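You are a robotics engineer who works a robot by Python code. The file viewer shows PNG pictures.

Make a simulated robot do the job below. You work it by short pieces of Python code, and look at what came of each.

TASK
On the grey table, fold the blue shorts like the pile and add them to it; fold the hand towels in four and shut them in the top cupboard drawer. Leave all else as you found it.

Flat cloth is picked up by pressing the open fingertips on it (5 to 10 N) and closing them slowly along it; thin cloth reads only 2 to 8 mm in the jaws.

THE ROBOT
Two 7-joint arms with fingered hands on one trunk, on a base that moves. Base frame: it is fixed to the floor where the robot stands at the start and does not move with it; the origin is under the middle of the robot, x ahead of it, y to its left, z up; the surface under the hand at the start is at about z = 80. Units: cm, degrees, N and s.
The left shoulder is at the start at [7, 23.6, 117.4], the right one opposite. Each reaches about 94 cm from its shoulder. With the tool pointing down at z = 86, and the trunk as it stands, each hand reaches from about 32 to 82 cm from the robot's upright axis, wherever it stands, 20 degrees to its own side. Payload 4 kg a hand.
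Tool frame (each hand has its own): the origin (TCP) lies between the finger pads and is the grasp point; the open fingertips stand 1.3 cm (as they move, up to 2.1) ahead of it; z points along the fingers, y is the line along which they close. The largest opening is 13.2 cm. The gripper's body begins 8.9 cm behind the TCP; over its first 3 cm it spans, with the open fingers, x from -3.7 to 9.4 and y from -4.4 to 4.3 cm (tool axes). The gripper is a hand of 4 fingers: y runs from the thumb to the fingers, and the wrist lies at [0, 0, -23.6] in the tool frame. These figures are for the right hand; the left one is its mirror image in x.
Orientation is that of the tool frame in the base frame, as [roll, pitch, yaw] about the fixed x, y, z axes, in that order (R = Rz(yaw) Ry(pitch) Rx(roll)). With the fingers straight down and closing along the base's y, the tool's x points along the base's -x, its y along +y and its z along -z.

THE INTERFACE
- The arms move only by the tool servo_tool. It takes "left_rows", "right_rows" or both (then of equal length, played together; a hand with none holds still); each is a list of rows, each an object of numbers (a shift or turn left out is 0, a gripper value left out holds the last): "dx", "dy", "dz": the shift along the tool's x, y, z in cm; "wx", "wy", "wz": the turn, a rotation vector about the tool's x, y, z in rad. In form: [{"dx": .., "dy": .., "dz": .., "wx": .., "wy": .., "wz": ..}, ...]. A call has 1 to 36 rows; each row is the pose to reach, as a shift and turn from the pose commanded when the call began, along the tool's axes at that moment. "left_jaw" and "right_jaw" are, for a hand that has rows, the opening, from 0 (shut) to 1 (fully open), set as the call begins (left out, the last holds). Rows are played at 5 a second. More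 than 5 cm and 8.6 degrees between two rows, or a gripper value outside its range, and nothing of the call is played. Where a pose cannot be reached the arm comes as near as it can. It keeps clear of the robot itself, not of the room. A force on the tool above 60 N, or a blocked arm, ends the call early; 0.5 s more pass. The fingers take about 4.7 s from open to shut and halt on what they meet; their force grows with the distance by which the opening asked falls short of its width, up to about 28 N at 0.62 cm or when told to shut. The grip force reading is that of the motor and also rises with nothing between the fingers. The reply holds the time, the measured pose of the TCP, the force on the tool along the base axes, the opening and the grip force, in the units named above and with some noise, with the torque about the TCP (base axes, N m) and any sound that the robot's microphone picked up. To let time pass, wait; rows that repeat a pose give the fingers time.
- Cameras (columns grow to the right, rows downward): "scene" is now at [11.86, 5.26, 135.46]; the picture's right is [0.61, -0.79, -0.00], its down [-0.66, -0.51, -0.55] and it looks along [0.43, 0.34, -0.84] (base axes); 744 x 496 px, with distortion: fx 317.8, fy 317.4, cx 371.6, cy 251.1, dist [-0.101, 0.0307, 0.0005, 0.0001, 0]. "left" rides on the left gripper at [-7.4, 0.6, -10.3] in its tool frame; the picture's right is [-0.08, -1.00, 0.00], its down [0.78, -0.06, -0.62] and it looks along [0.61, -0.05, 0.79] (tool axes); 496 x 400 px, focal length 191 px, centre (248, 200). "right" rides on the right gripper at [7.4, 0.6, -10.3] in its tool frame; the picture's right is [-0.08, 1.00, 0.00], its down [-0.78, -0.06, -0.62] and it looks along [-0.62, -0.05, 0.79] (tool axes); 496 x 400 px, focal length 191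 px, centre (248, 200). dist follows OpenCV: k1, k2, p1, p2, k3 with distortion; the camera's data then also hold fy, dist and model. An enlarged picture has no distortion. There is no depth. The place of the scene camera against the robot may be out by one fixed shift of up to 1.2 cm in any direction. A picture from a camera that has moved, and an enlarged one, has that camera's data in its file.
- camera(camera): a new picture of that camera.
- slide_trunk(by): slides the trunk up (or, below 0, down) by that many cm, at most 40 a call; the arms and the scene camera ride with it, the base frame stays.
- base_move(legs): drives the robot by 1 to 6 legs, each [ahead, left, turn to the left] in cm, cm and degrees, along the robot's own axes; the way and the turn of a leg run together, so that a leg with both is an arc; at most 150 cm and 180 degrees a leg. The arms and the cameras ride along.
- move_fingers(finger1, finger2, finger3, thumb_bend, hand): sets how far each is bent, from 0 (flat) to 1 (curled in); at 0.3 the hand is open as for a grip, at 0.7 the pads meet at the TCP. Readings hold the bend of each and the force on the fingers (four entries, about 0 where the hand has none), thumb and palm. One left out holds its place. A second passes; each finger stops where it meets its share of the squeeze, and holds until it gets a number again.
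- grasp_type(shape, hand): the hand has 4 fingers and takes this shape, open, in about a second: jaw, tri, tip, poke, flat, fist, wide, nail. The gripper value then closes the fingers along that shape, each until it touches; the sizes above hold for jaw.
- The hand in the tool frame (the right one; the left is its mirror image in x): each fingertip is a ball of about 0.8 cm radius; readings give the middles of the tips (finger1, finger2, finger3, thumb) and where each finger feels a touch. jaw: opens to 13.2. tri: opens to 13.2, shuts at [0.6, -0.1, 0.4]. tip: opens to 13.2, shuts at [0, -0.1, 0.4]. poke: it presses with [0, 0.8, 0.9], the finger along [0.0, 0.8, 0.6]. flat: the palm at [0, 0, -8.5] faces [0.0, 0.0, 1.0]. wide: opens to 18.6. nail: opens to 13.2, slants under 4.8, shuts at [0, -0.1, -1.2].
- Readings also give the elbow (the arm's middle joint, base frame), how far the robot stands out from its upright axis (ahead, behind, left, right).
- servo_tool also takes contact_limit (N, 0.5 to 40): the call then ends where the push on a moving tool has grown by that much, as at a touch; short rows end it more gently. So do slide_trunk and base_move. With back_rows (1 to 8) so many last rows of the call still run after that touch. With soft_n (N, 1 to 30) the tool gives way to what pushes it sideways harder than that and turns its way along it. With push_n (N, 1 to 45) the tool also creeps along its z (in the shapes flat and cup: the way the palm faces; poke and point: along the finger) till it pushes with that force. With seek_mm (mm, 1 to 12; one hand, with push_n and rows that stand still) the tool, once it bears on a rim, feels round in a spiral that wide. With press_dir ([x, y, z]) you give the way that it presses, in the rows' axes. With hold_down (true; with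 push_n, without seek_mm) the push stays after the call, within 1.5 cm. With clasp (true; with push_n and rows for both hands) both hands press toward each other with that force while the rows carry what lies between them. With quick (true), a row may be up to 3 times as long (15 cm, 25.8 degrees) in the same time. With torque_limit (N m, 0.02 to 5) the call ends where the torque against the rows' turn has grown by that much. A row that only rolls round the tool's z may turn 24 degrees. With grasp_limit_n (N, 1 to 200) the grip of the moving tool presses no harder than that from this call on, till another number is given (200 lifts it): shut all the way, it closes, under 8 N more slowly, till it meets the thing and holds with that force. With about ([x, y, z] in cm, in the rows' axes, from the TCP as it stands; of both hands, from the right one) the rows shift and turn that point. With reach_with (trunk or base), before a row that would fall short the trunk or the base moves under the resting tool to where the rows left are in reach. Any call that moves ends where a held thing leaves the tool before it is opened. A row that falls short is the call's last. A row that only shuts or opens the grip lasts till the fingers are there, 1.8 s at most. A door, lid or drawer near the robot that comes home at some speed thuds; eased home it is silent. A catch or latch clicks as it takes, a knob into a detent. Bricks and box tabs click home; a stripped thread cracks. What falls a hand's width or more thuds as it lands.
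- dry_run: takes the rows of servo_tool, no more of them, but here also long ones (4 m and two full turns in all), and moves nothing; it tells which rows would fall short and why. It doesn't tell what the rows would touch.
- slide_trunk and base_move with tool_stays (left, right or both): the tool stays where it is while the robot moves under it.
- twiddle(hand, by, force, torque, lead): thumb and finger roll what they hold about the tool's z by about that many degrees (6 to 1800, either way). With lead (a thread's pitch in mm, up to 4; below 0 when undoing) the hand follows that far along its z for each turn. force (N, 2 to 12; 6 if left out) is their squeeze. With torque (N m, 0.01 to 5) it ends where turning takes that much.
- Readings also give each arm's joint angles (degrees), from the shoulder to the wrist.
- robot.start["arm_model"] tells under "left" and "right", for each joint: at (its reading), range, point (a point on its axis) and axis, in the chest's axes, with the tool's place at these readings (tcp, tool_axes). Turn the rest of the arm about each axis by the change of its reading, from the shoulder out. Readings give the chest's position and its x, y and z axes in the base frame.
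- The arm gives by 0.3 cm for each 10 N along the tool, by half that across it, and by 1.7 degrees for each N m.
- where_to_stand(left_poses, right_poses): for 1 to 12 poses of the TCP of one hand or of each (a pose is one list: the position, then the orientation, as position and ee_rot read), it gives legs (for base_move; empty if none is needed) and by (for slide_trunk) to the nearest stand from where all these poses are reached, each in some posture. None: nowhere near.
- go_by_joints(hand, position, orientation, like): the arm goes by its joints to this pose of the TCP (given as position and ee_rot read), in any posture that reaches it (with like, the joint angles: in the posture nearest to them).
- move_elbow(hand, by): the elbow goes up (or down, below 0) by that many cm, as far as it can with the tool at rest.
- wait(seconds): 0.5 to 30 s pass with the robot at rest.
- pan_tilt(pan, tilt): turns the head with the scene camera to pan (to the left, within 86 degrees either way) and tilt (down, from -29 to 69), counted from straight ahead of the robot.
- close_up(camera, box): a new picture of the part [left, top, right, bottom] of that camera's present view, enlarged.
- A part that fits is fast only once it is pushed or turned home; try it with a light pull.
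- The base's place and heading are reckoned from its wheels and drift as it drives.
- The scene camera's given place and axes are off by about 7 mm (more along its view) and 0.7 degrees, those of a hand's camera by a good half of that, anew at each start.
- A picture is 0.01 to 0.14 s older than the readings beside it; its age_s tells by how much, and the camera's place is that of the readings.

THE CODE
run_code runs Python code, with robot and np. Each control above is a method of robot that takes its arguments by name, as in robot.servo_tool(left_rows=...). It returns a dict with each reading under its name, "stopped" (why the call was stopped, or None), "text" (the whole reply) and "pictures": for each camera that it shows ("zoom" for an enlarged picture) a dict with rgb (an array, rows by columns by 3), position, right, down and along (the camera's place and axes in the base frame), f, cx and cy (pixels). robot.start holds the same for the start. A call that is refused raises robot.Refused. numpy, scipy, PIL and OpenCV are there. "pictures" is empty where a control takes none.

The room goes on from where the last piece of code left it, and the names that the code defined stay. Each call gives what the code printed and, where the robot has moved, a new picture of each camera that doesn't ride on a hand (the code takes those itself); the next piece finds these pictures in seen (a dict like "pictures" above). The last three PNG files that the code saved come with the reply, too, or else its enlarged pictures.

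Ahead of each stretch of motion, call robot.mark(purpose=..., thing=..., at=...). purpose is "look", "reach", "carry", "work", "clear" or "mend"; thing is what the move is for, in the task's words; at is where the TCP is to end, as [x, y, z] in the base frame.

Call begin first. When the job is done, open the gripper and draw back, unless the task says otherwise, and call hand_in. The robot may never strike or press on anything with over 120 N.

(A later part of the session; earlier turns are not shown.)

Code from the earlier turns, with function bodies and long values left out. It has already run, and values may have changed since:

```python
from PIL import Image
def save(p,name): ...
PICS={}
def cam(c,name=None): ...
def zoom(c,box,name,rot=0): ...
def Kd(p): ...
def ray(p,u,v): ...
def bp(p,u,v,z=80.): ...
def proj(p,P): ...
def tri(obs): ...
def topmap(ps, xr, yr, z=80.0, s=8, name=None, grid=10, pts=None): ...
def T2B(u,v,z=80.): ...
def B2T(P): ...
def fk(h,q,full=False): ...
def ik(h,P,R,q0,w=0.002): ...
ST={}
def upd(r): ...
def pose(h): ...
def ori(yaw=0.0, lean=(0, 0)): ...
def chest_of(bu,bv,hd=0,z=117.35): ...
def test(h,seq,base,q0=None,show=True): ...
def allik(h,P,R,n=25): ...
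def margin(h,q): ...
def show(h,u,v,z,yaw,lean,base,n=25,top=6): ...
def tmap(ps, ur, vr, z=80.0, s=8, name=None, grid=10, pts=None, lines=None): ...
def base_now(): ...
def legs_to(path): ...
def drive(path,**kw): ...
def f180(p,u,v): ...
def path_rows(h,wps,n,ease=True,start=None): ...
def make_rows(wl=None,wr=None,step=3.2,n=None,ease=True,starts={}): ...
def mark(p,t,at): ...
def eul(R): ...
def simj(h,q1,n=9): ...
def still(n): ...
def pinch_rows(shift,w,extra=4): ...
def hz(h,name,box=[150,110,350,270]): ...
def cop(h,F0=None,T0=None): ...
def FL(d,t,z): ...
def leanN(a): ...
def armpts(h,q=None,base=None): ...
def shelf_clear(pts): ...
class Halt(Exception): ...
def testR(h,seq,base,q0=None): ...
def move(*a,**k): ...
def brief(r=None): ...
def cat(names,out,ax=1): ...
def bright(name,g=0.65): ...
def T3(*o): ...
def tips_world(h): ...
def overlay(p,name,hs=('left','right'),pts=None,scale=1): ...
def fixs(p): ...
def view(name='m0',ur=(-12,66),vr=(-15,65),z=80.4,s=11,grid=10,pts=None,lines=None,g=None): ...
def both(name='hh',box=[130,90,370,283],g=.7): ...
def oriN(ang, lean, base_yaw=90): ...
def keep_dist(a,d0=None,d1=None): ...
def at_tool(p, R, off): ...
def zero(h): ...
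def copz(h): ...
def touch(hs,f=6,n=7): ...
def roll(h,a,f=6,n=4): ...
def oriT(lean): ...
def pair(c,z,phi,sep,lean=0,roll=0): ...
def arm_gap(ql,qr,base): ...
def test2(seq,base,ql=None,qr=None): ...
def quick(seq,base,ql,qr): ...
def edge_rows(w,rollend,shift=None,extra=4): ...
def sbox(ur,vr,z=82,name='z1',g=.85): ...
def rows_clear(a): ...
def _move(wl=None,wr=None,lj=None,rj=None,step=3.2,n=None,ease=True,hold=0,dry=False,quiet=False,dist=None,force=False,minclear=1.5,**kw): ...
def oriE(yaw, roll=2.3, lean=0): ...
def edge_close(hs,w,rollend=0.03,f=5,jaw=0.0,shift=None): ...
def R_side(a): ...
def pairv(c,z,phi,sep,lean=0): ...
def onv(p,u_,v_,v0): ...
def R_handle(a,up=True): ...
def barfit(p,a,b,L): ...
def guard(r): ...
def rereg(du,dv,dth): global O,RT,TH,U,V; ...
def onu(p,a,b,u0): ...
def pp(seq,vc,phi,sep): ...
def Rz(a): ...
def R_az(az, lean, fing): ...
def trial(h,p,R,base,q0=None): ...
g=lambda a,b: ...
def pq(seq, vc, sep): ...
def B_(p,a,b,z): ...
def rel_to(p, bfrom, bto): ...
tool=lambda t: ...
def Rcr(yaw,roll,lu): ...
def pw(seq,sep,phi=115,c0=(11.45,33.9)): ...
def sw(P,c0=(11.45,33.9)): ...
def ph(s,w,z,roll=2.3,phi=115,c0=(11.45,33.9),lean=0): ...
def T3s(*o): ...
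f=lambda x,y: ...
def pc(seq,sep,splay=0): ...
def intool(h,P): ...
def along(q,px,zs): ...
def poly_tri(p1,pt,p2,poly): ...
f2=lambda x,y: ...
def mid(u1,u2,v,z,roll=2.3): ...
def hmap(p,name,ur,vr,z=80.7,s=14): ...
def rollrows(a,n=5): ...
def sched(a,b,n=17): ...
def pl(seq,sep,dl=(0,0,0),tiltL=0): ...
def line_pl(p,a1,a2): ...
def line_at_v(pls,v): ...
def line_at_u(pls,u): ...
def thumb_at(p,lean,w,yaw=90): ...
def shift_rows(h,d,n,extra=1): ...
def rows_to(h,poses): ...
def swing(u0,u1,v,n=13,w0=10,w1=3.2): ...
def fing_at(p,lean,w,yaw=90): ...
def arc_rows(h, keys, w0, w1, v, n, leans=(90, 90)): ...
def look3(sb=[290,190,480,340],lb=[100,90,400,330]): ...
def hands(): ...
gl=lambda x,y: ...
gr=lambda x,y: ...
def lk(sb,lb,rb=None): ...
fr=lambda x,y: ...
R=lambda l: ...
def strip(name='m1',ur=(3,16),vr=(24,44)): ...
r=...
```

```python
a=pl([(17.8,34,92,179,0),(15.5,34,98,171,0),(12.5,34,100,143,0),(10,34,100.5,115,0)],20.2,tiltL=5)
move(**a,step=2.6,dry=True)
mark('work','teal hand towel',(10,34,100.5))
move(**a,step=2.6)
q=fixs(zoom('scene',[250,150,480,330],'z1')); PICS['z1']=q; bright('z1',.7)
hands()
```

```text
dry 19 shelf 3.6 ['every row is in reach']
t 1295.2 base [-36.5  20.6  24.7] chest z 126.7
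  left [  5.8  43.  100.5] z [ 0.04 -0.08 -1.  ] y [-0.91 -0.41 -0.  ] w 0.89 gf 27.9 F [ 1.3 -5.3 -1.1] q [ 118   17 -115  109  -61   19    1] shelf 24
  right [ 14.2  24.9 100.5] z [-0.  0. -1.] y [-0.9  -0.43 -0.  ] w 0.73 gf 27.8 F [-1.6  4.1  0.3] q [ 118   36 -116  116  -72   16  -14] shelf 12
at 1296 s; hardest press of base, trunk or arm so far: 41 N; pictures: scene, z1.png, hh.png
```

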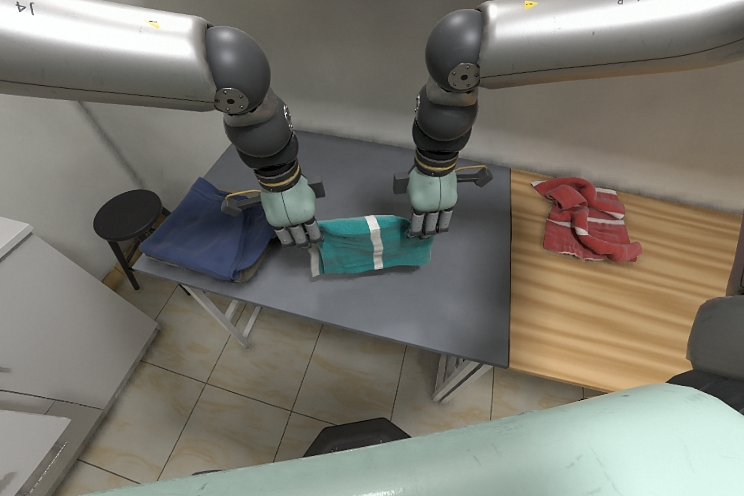

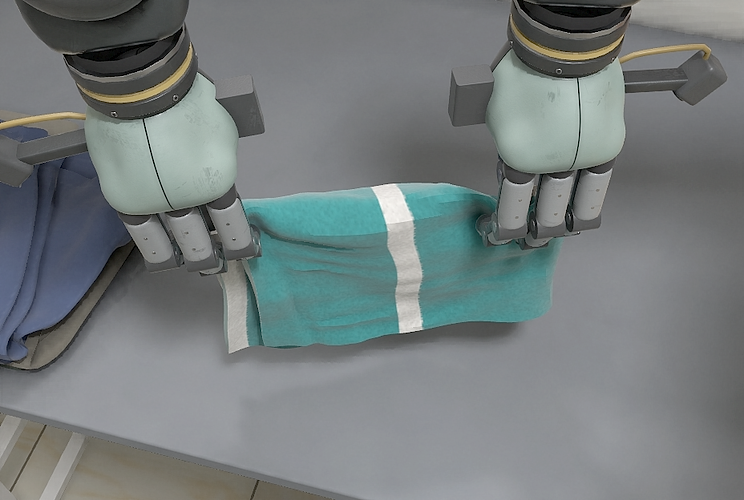

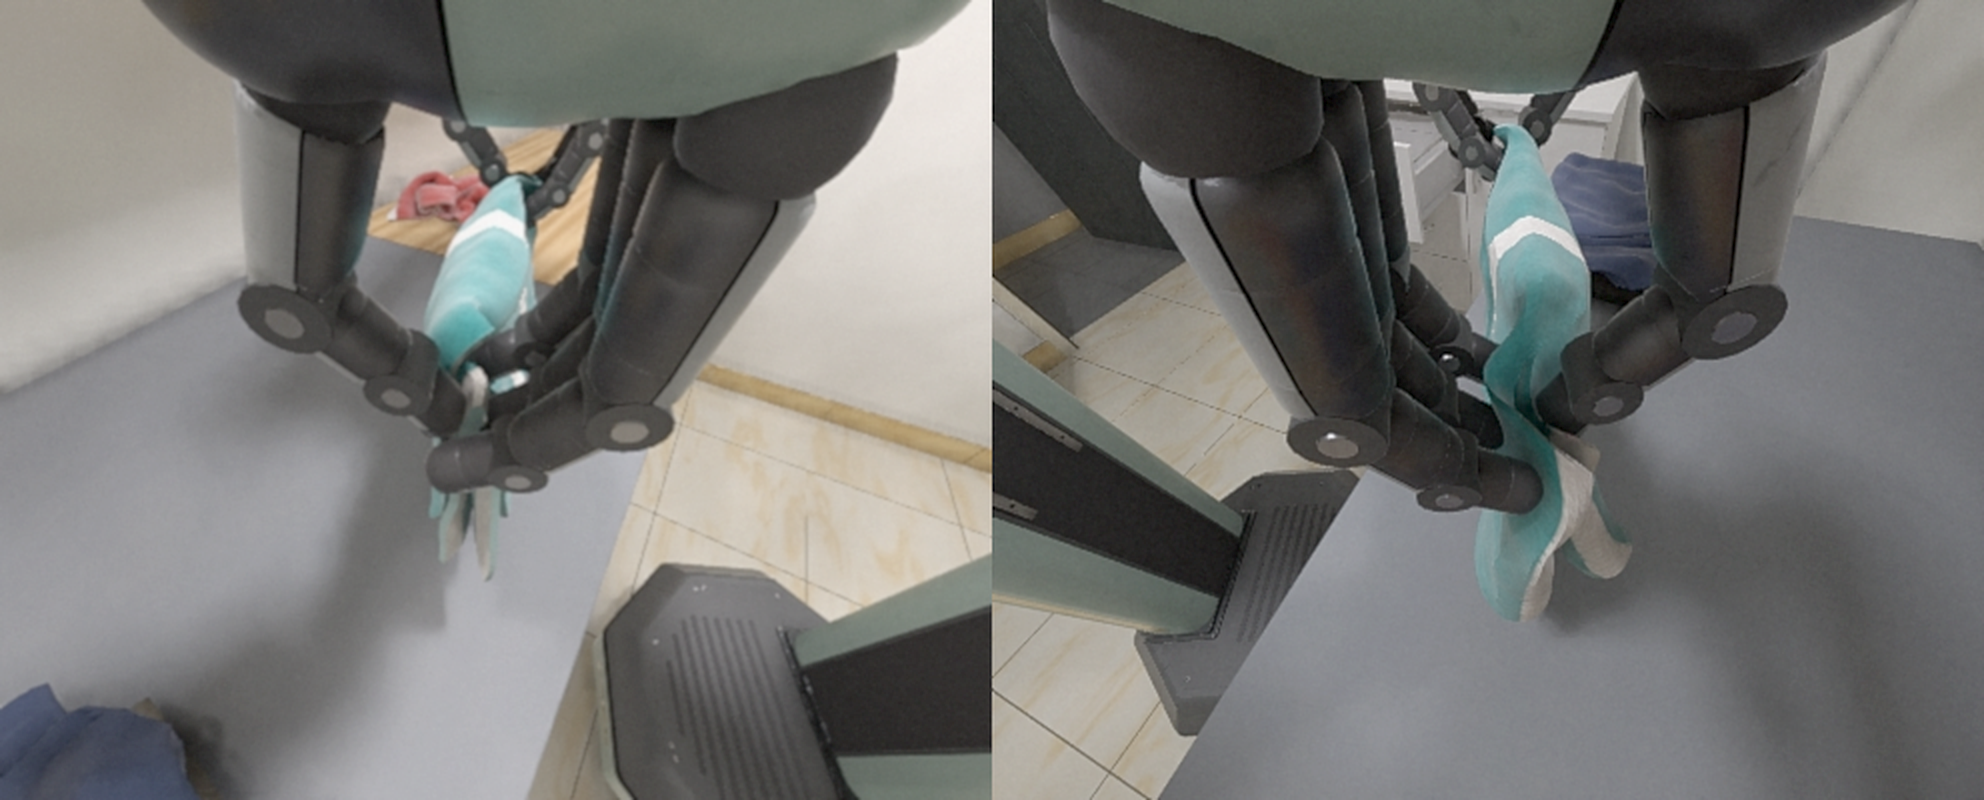

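```python
b=base_now(); th=np.radians(b[2]); f_=np.array([np.cos(th),np.sin(th)]); l_=np.array([-np.sin(th),np.cos(th)])
c=np.array(b[:2])+46.5*f_+1.4*l_; print(c)
a=pc([(c[0],c[1],103.5,b[2]+90,0)],19.2,splay=-3)
mark('carry','teal hand towel',(-57,109,80))
move(**a,step=1.8)
r=upd(robot.pan_tilt(pan=0,tilt=52))
drive([(-52,36,58),(-55.5,54.5,90)],contact_limit=15)
hands()
```

```text
[ 5.15846158 41.26623561]
t 1297.9 base [-36.5  20.6  24.7] chest z 126.7
  left [  1.1  50.2 103.5] z [-0.02  0.04 -1.  ] y [-0.91 -0.42  0.  ] w 0.89 gf 28.2 F [ 0.4 -2.4 -1. ] q [ 125   23 -118  115  -67   23   -1] shelf 26
  right [  9.3  32.6 103.4] z [ 0.02 -0.05 -1.  ] y [-0.91 -0.41 -0.  ] w 0.69 gf 28.3 F [-0.9  1.1  0.1] q [ 121   20 -114  113  -71   22    0] shelf 14
t 1309.5 base [-55.5  54.3  90.6] chest z 126.6
  left [-67.  100.7 103.4] z [-0.05 -0.   -1.  ] y [ 0.02 -1.    0.  ] w 0.89 gf 28.5 F [ 2.6 -0.8 -1.2] q [ 125   23 -118  115  -67   23   -1] shelf 91
  right [-47.6 101.1 103.4] z [ 0.06 -0.   -1.  ] y [-0. -1.  0.] w 0.59 gf 27.9 F [-1.6 -0.3  0. ] q [ 121   20 -114  112  -71   22    0] shelf 47
at 1310 s; hardest press of base, trunk or arm so far: 41 N; pictures: scene, hh.png
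```

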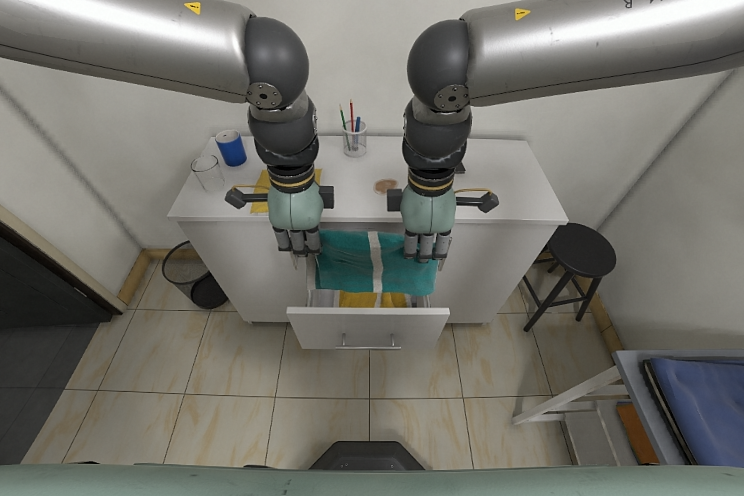

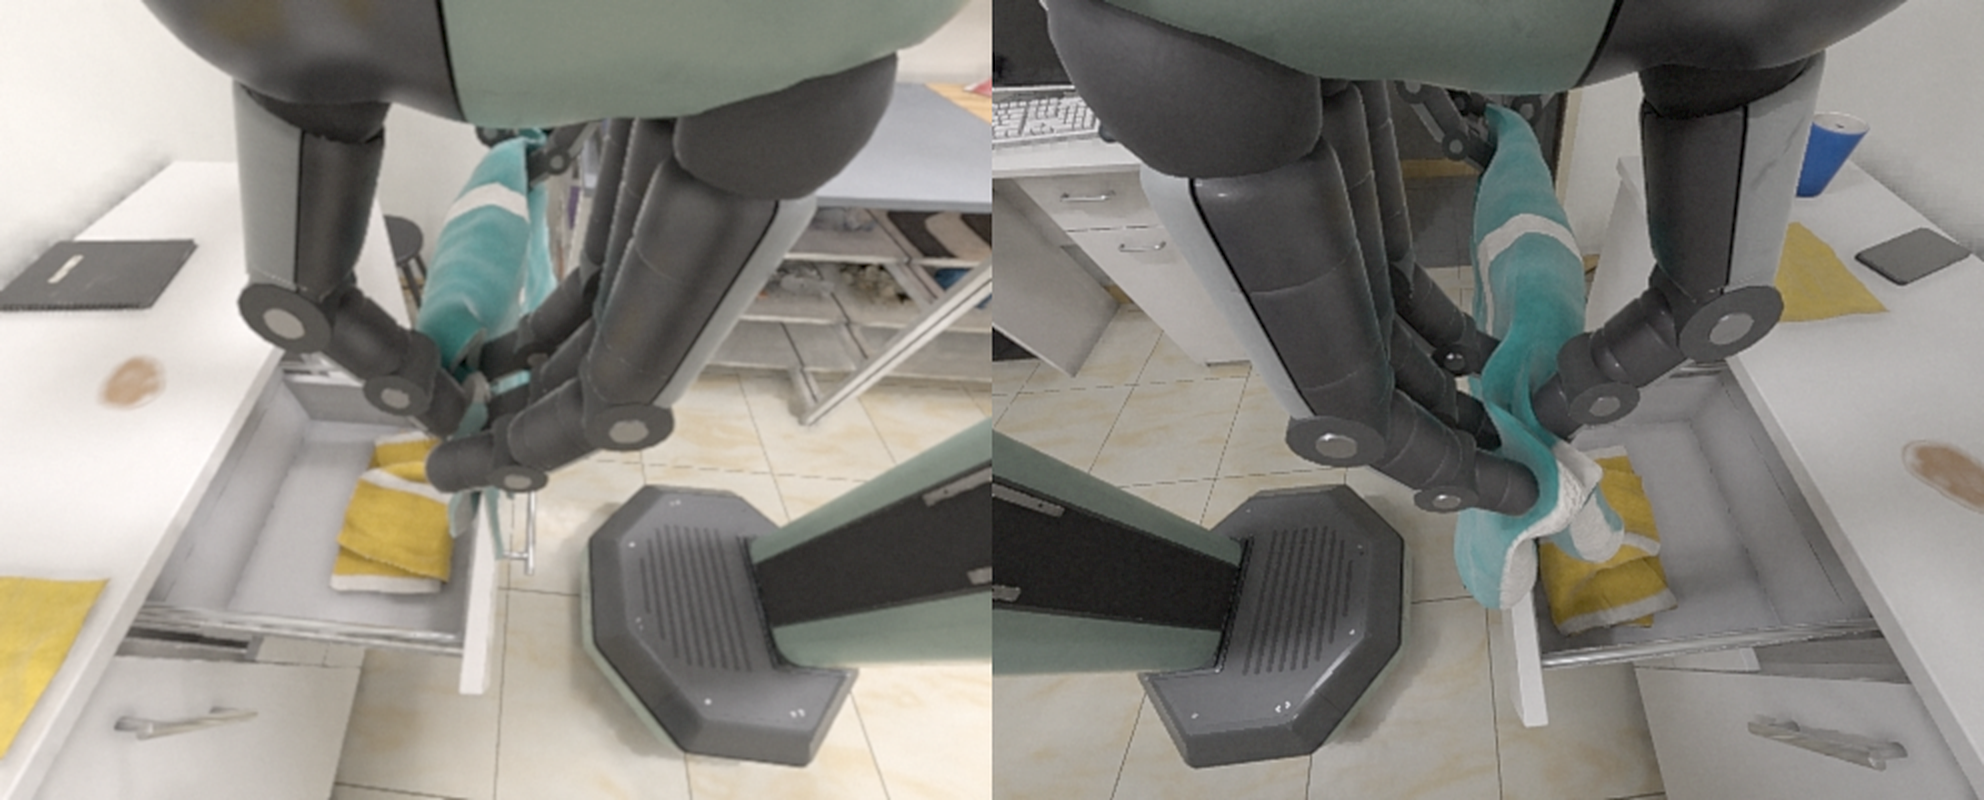

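```python
ps=fixs(cam('scene')); cl,cr=PICS['cl'],PICS['cr']
z=fixs(zoom('scene',[270,200,470,360],'z1')); bright('z1',.9)
print('panel L',T3((ps,287,310),(cl,*f2(472,692))),'panel R',T3((ps,449,311),(cr,*fr(1535,723))))
for q in [(287,308),(449,308),(170,217),(566,220)]: print(q,B2T(bp(ps,*q,z=79.2)).round(1),B2T(bp(ps,*q,z=82)).round(1))
a=tmap([cl],(-76,-36),(98,140),z=59,s=16,name='ma',grid=5); b=tmap([cr],(-76,-36),(98,140),z=59,s=16,name='mb',grid=5)
Image.fromarray(np.hstack([np.array(Image.open('ma.png')),np.array(Image.open('mb.png'))])).save('mab.png')
print('teal bottom',T3((ps,437,292),(cr,*fr(1500,607))),T3((ps,317,286),(cl,*f2(500,556))))
```

```text
panel L (array([-74.6, 102. ,  79.3]), array([1., 1.])) panel R (array([-36.4, 103.8,  77.5]), array([0.7, 0.7]))
(287, 308) [-73.9 103.   79.2] [-73.1 101.6  82. ]
(449, 308) [-36.1 103.5  79.2] [-36.9 102.   82. ]
(170, 217) [-114.4  132.1   79.2] [-111.9  129.4   82. ]
(566, 220) [  3.8 132.7  79.2] [  1.3 130.   82. ]
teal bottom (array([-42.3, 101. ,  91.6]), array([1., 1.])) (array([-66.9, 101.3,  89.9]), array([1.9, 1.9]))
at 1310 s; hardest press of base, trunk or arm so far: 41 N; pictures: ma.png, mb.png, mab.png
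```

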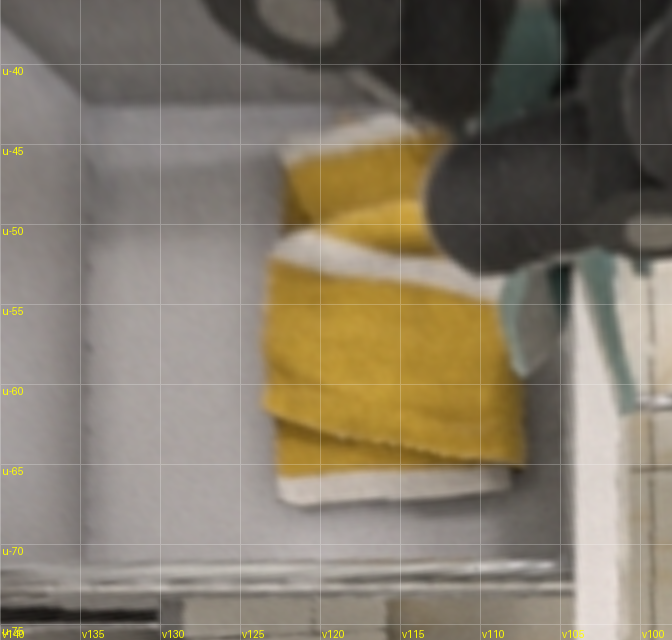

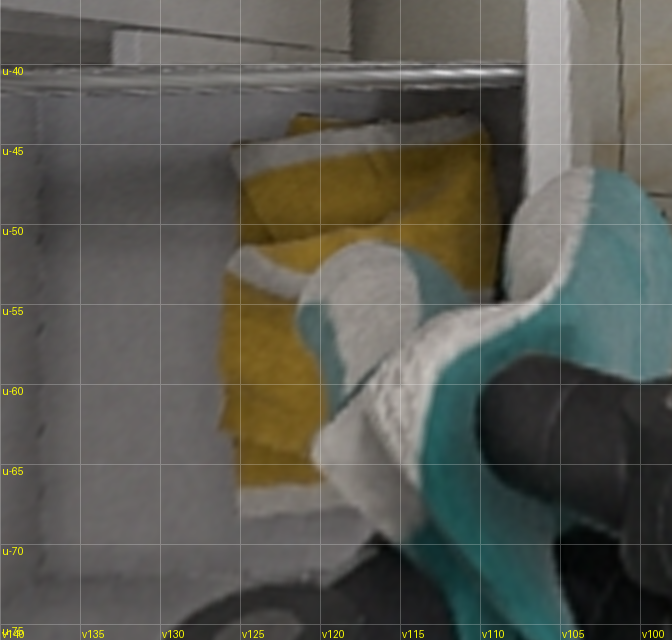

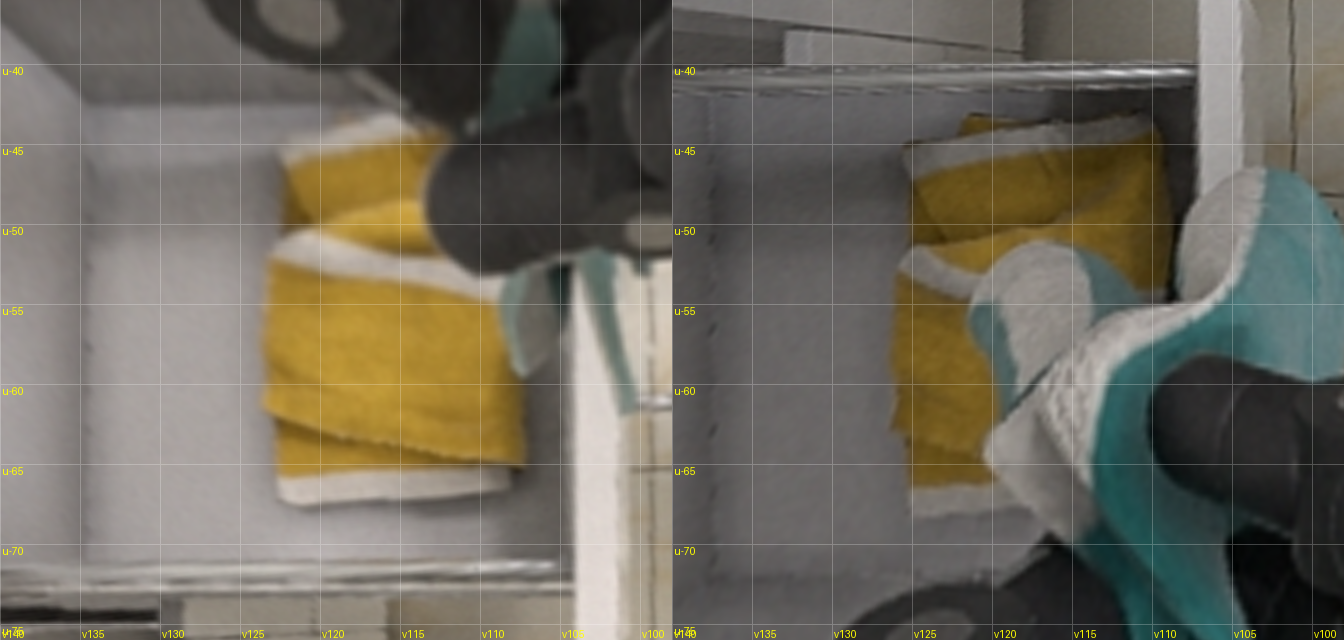

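```python
for u0 in (-68,-67,-66): print('L near',onu(cl,*f2(500,556),u0),'far',onu(cl,*f2(458,535),u0))
for u0 in (-44,-43,-42): print('R near',onu(cr,*fr(1500,607),u0),'far',onu(cr,*fr(1605,560),u0))
both('hh',box=[170,70,340,207])
Image.open('hh.png').resize((1984,800),Image.LANCZOS).save('hh.png')
print(ST.get('robot stands out'),[k for k in ST if 'stand' in k])
```

```text
L near [-68.  100.3  87.8] far [-68.  102.7  91.8]
L near [-67.  100.3  83.4] far [-67.  103.1  88. ]
L near [-66.  100.3  78.9] far [-66.  103.6  84.3]
R near [-44.  101.9  83.8] far [-44.  105.9  97.1]
R near [-43.  101.5  93.3] far [-43.  104.3 102.4]
R near [-42.  101.1 102.7] far [-42.  102.6 107.8]
None ['stands out']
at 1310 s; hardest press of base, trunk or arm so far: 41 N; pictures: hh.png
```

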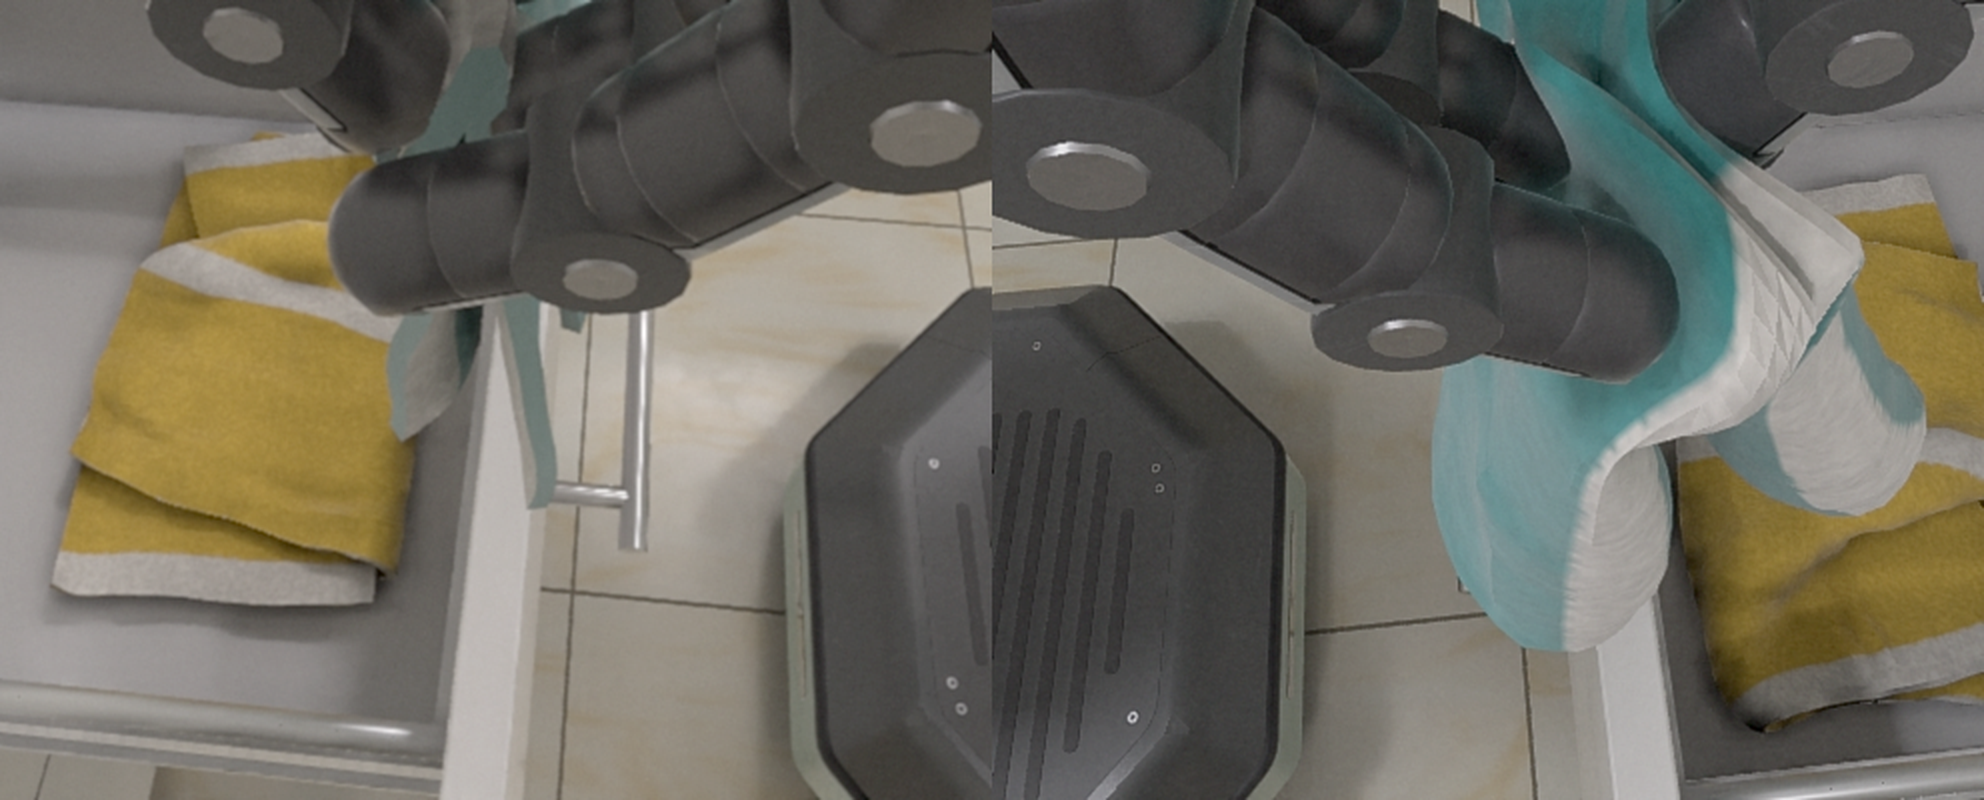

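```python
PH=180.7; UC=-56.9
a=pc([(UC,109,102,PH,6),(UC,117,97.5,PH,15)],19.0,splay=-3.5)
mark('carry','teal hand towel',(UC,113.5,67))
move(**a,step=2.6)
r=guard(upd(robot.slide_trunk(by=-19))); brief(r)
seq=[(UC,122.5,76.5,PH,28),(UC,124.7,73.3,PH,32),(UC,122.2,70.6,PH,27),(UC,118.5,69.3,PH,20),(UC,115.5,68,PH,14),(UC,113.5,67,PH,8)]
move(**pc(seq,19.0,splay=-3.5),step=1.6,dry=True)
hands()
```

```text
t 1313.3 base [-55.5  54.3  90.6] chest z 126.7
  left [-66.5 116.9  97.6] z [-0.06  0.26 -0.96] y [-0.   -0.97 -0.26] w 0.89 gf 28.4 F [ 1.5 -0.7 -0.8] q [ 116   14 -127   92  -58    8  -14] shelf 90
  right [-47.5 117.1  97.5] z [ 0.06  0.26 -0.96] y [ 0.02 -0.97 -0.26] w 0.59 gf 28.2 F [-0.9 -0.3  0.1] q [ 113   13 -123   90  -62    7  -14] shelf 51
t 1316.5 base [-55.5  54.3  90.6] chest z 107.6
  left [-66.4 116.9  78.7] z [-0.06  0.26 -0.96] y [ 0.   -0.97 -0.26] w 0.89 gf 27.9 F [ 1.  -0.8 -0.7] q [ 116   14 -127   92  -59    9  -14] shelf 93
  right [-47.5 117.1  78.6] z [ 0.06  0.26 -0.96] y [ 0.02 -0.97 -0.26] w 0.59 gf 28.0 F [-0.4 -0.4  0.1] q [ 113   13 -123   90  -62    7  -14] shelf 53
dry 18 shelf 53.6 ['every row is in reach']
at 1317 s; hardest press of base, trunk or arm so far: 41 N; pictures: scene, hh.png
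```

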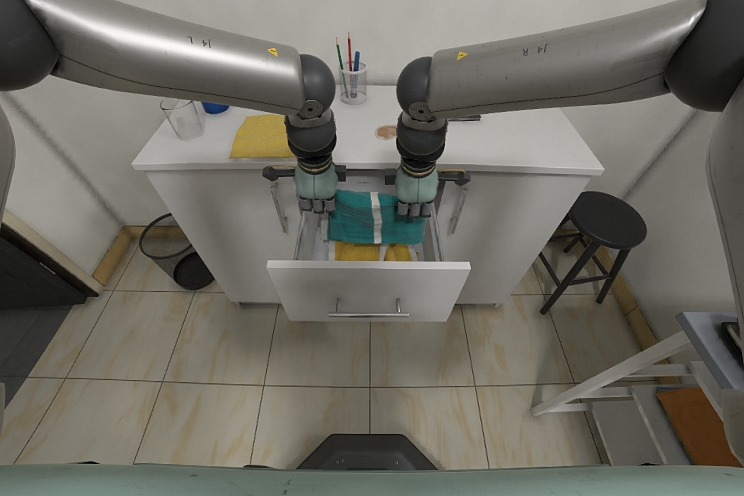

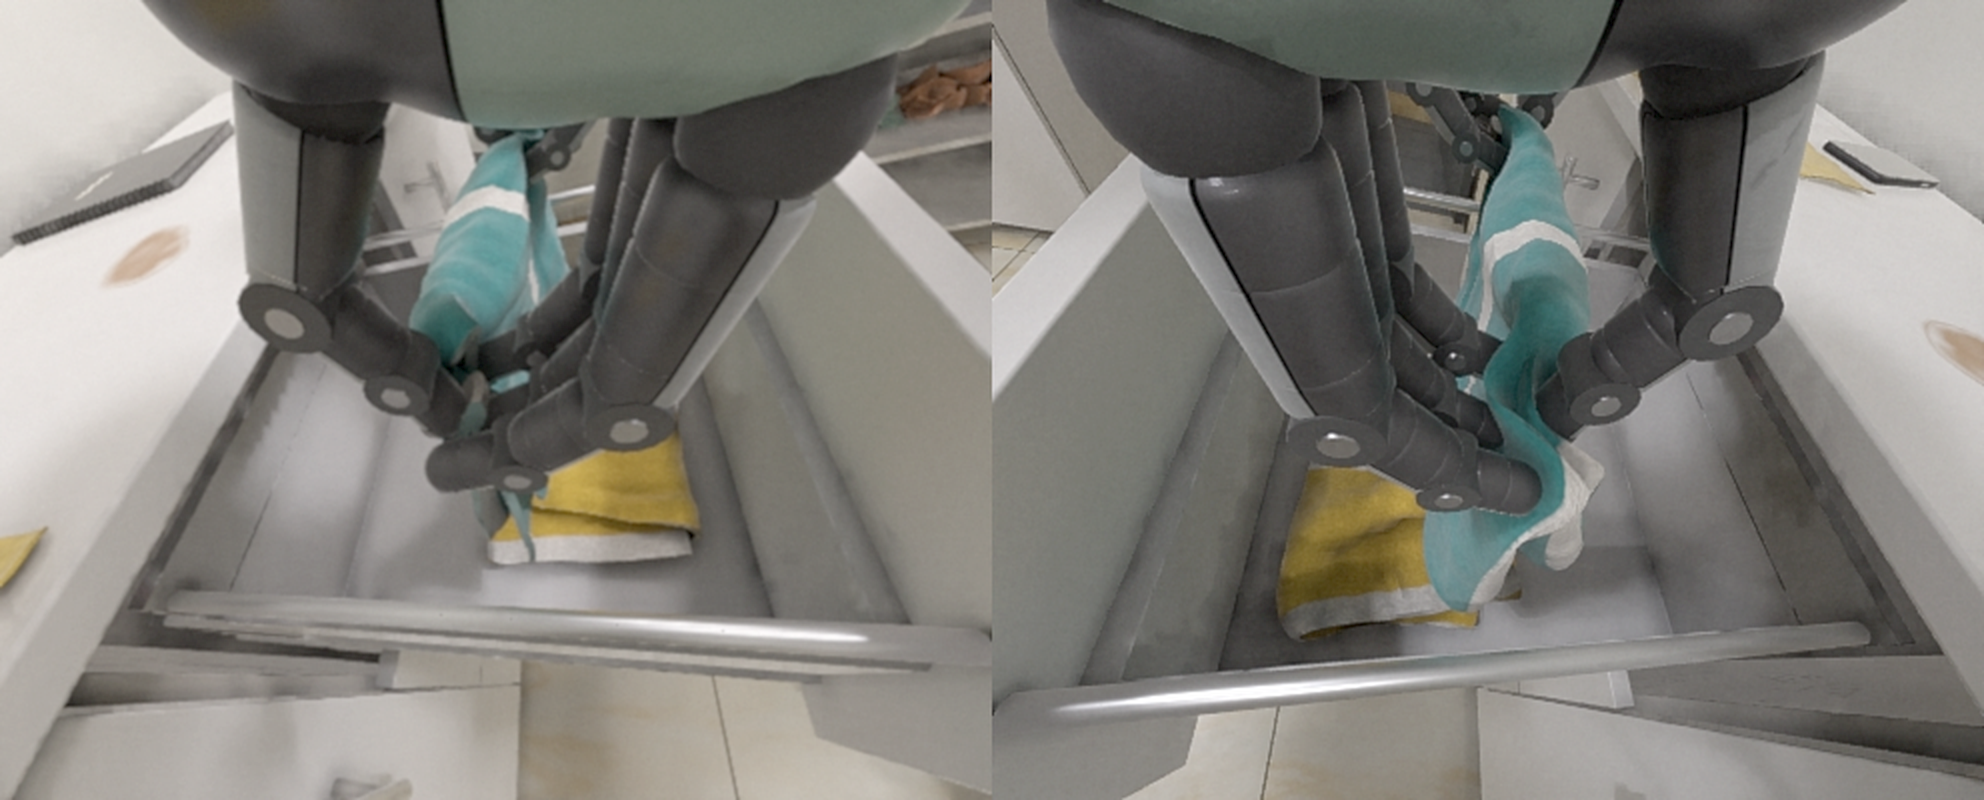

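```python
cl,cr=PICS['cl'],PICS['cr']
print([B2T(bp(cl,*f2(*q),z=82)).round(1) for q in [(240,275),(100,510),(0,680)]],[B2T(bp(cr,*fr(*q),z=82)).round(1) for q in [(1790,290),(1984,570)]])
print('bottom',onu(cl,*f2(533,560),-66.5),onu(cl,*f2(497,535),-66.5))
move(**pc(seq[:3],19.0,splay=-3.5),step=1.5)
hands()
```

```text
[array([-61. , 127.2,  82. ]), array([-70.7, 126.3,  82. ]), array([-74.3, 125.9,  82. ])] [array([-53.1, 130.2,  82. ]), array([-41.9, 129.3,  82. ])]
bottom [-66.5 119.4  57.4] [-66.5 120.5  64.3]
t 1319.6 base [-55.5  54.3  90.6] chest z 107.6
  left [-66.4 122.1  70.5] z [-0.06  0.46 -0.89] y [-0.01 -0.89 -0.46] w 0.89 gf 28.1 F [ 2.6 -0.8 -0.7] q [ 102   14 -125   86  -53  -14  -18] shelf 97
  right [-47.3 122.3  70.5] z [ 0.05  0.45 -0.89] y [ 0.03 -0.89 -0.45] w 0.59 gf 28.0 F [-2.2 -0.1  0.2] q [ 102   12 -126   85  -54  -13  -17] shelf 55
at 1320 s; hardest press of base, trunk or arm so far: 41 N; pictures: scene, hh.png
```

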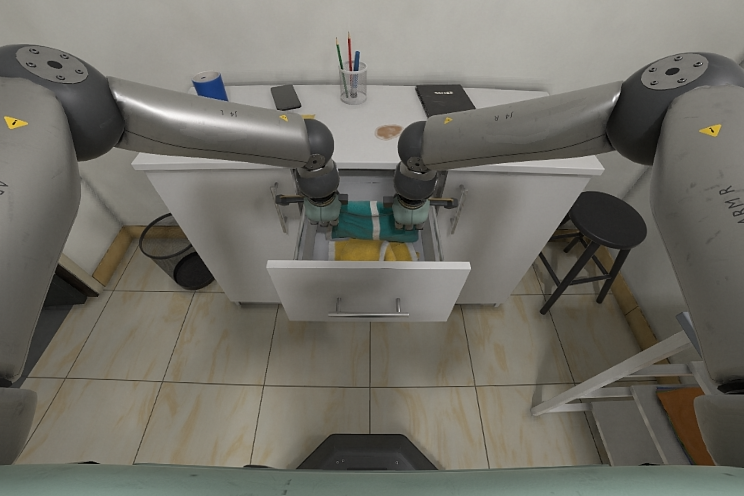

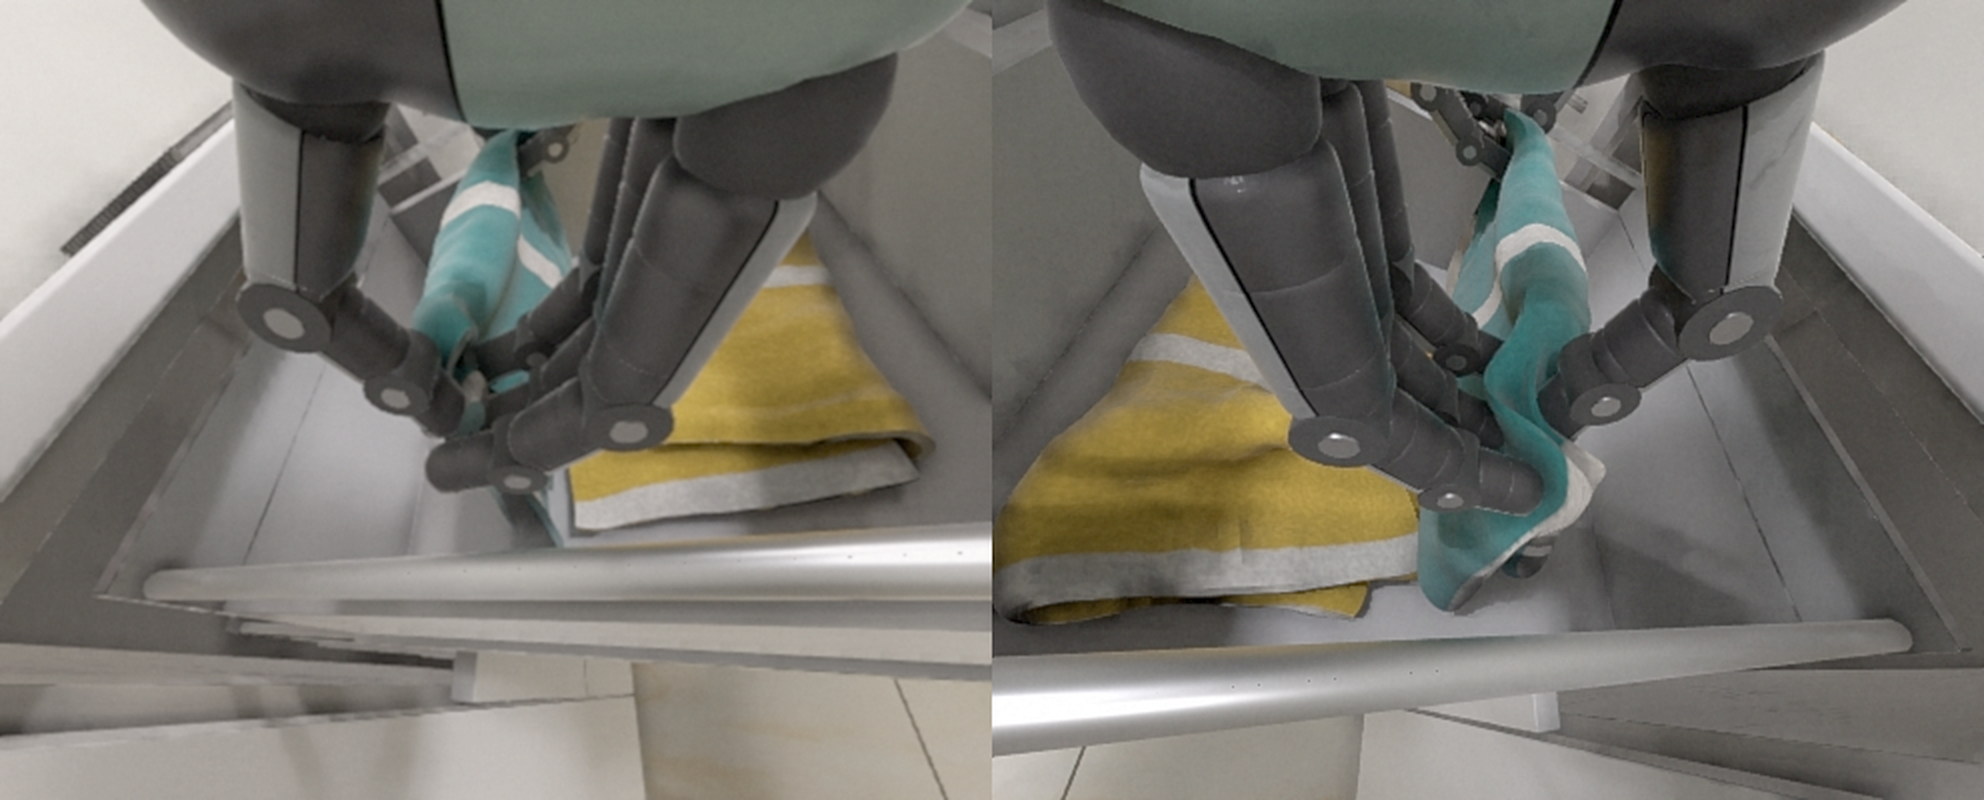

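```python
seq2=[(UC,118.5,69.0,PH,21),(UC,115.2,67.8,PH,15),(UC,112.6,66.6,PH,8)]
move(**pc(seq2,19.0,splay=-3.5),step=1.4)
hands()
q=zoom('scene',[280,170,460,290],'z1'); bright('z1',.9)
```

```text
t 1323.2 base [-55.5  54.3  90.6] chest z 107.7
  left [-66.3 112.6  66.6] z [-0.07  0.14 -0.99] y [ 0.01 -0.99 -0.14] w 0.86 gf 28.4 F [ 1.5 -0.8 -0.6] q [  97   16 -120   88  -63   -1  -18] shelf 97
  right [-47.5 112.8  66.6] z [ 0.05  0.14 -0.99] y [ 0.01 -0.99 -0.14] w 0.53 gf 27.7 F [-0.8  0.1  0.2] q [  97   14 -120   86  -63    0  -16] shelf 55
at 1323 s; hardest press of base, trunk or arm so far: 41 N; pictures: scene, hh.png, z1.png
```

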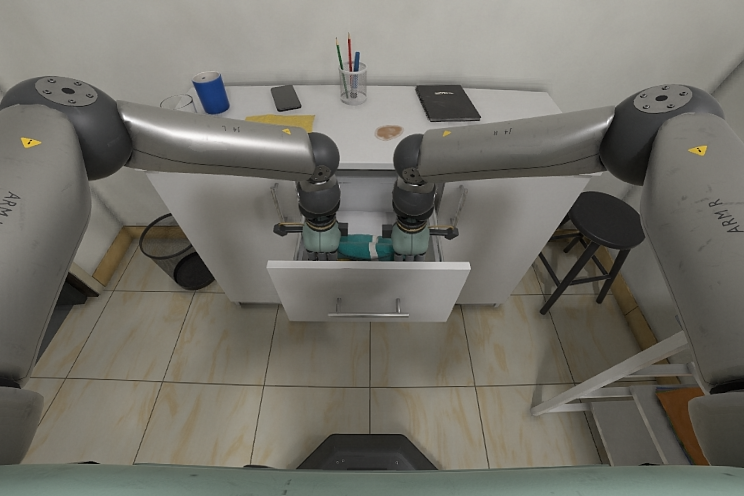

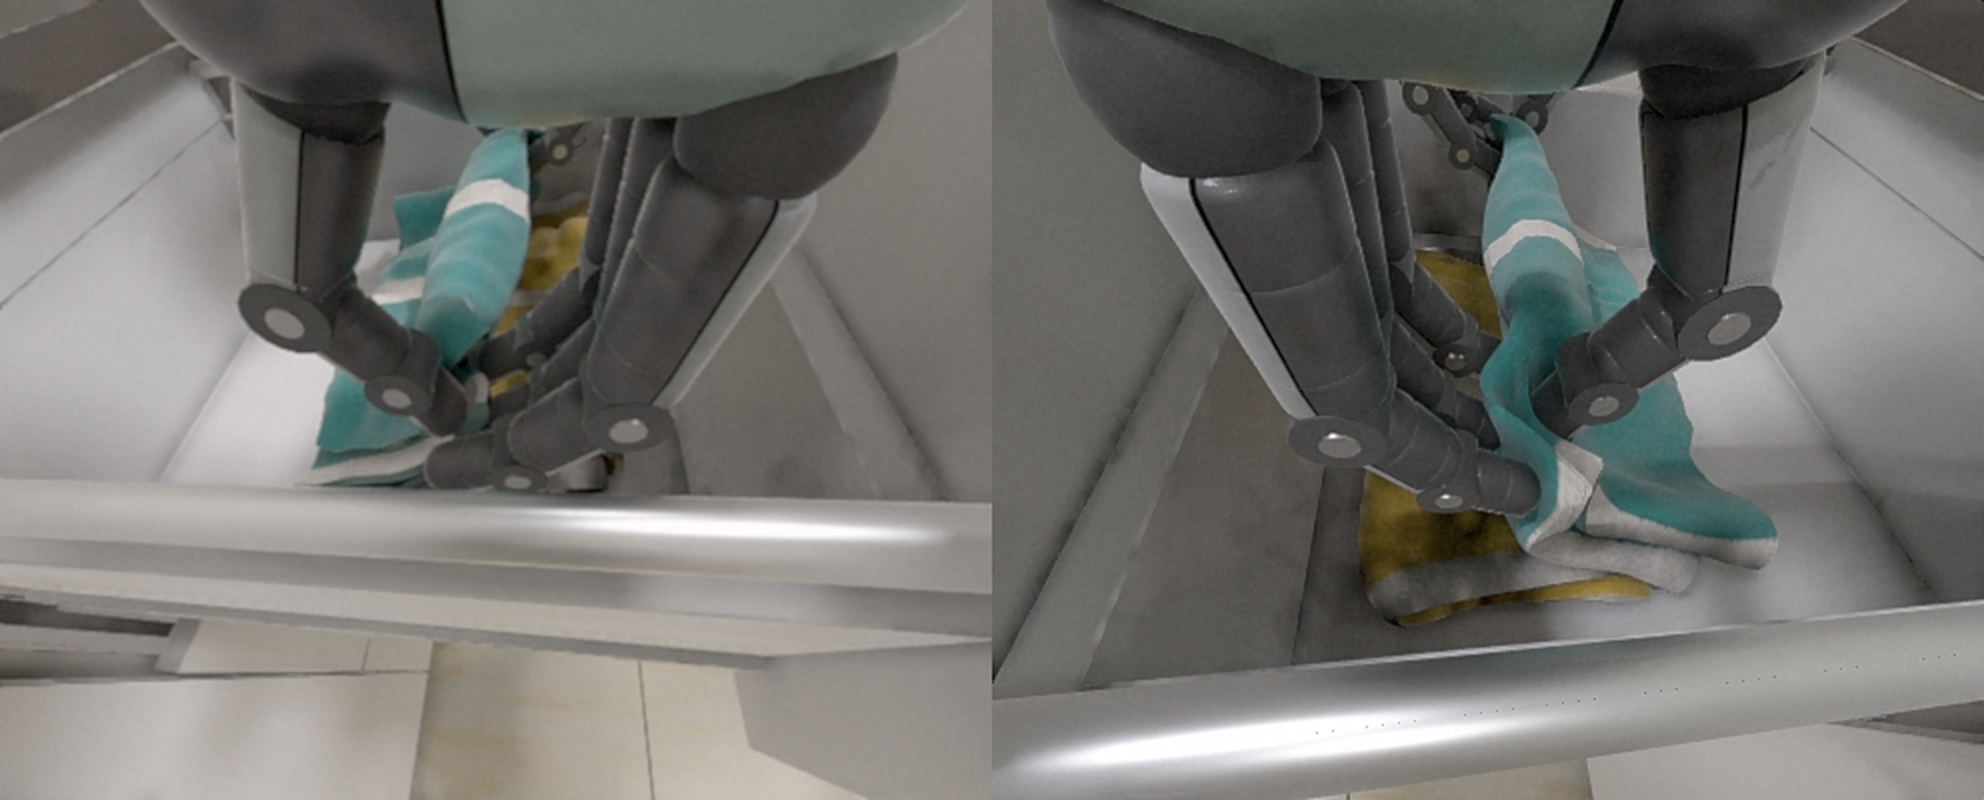

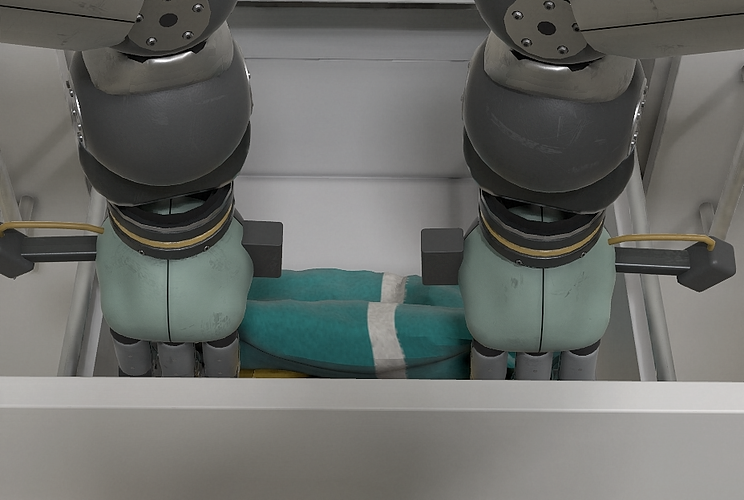

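```python
mark('clear','teal hand towel',(UC,113,80))
move(**pc([(UC,112.2,65.6,PH,6)],19.0,splay=-3.5),lj=0.28,rj=0.28,n=4,hold=3)
hands()
```

```text
t 1324.8 base [-55.5  54.3  90.6] chest z 107.7
  left [-66.4 112.   65.6] z [-0.06  0.1  -0.99] y [ 0.01 -0.99 -0.1 ] w 3.73 gf 0.0 F [ 0.2 -0.6 -0.6] q [  96   15 -120   86  -63    1  -19] shelf 97
  right [-47.4 112.3  65.6] z [ 0.06  0.11 -0.99] y [ 0.02 -0.99 -0.11] w 3.76 gf 0.1 F [ 0.7 -0.2  0.4] q [  96   13 -120   85  -63    1  -18] shelf 56
at 1325 s; hardest press of base, trunk or arm so far: 41 N; pictures: scene, hh.png
```

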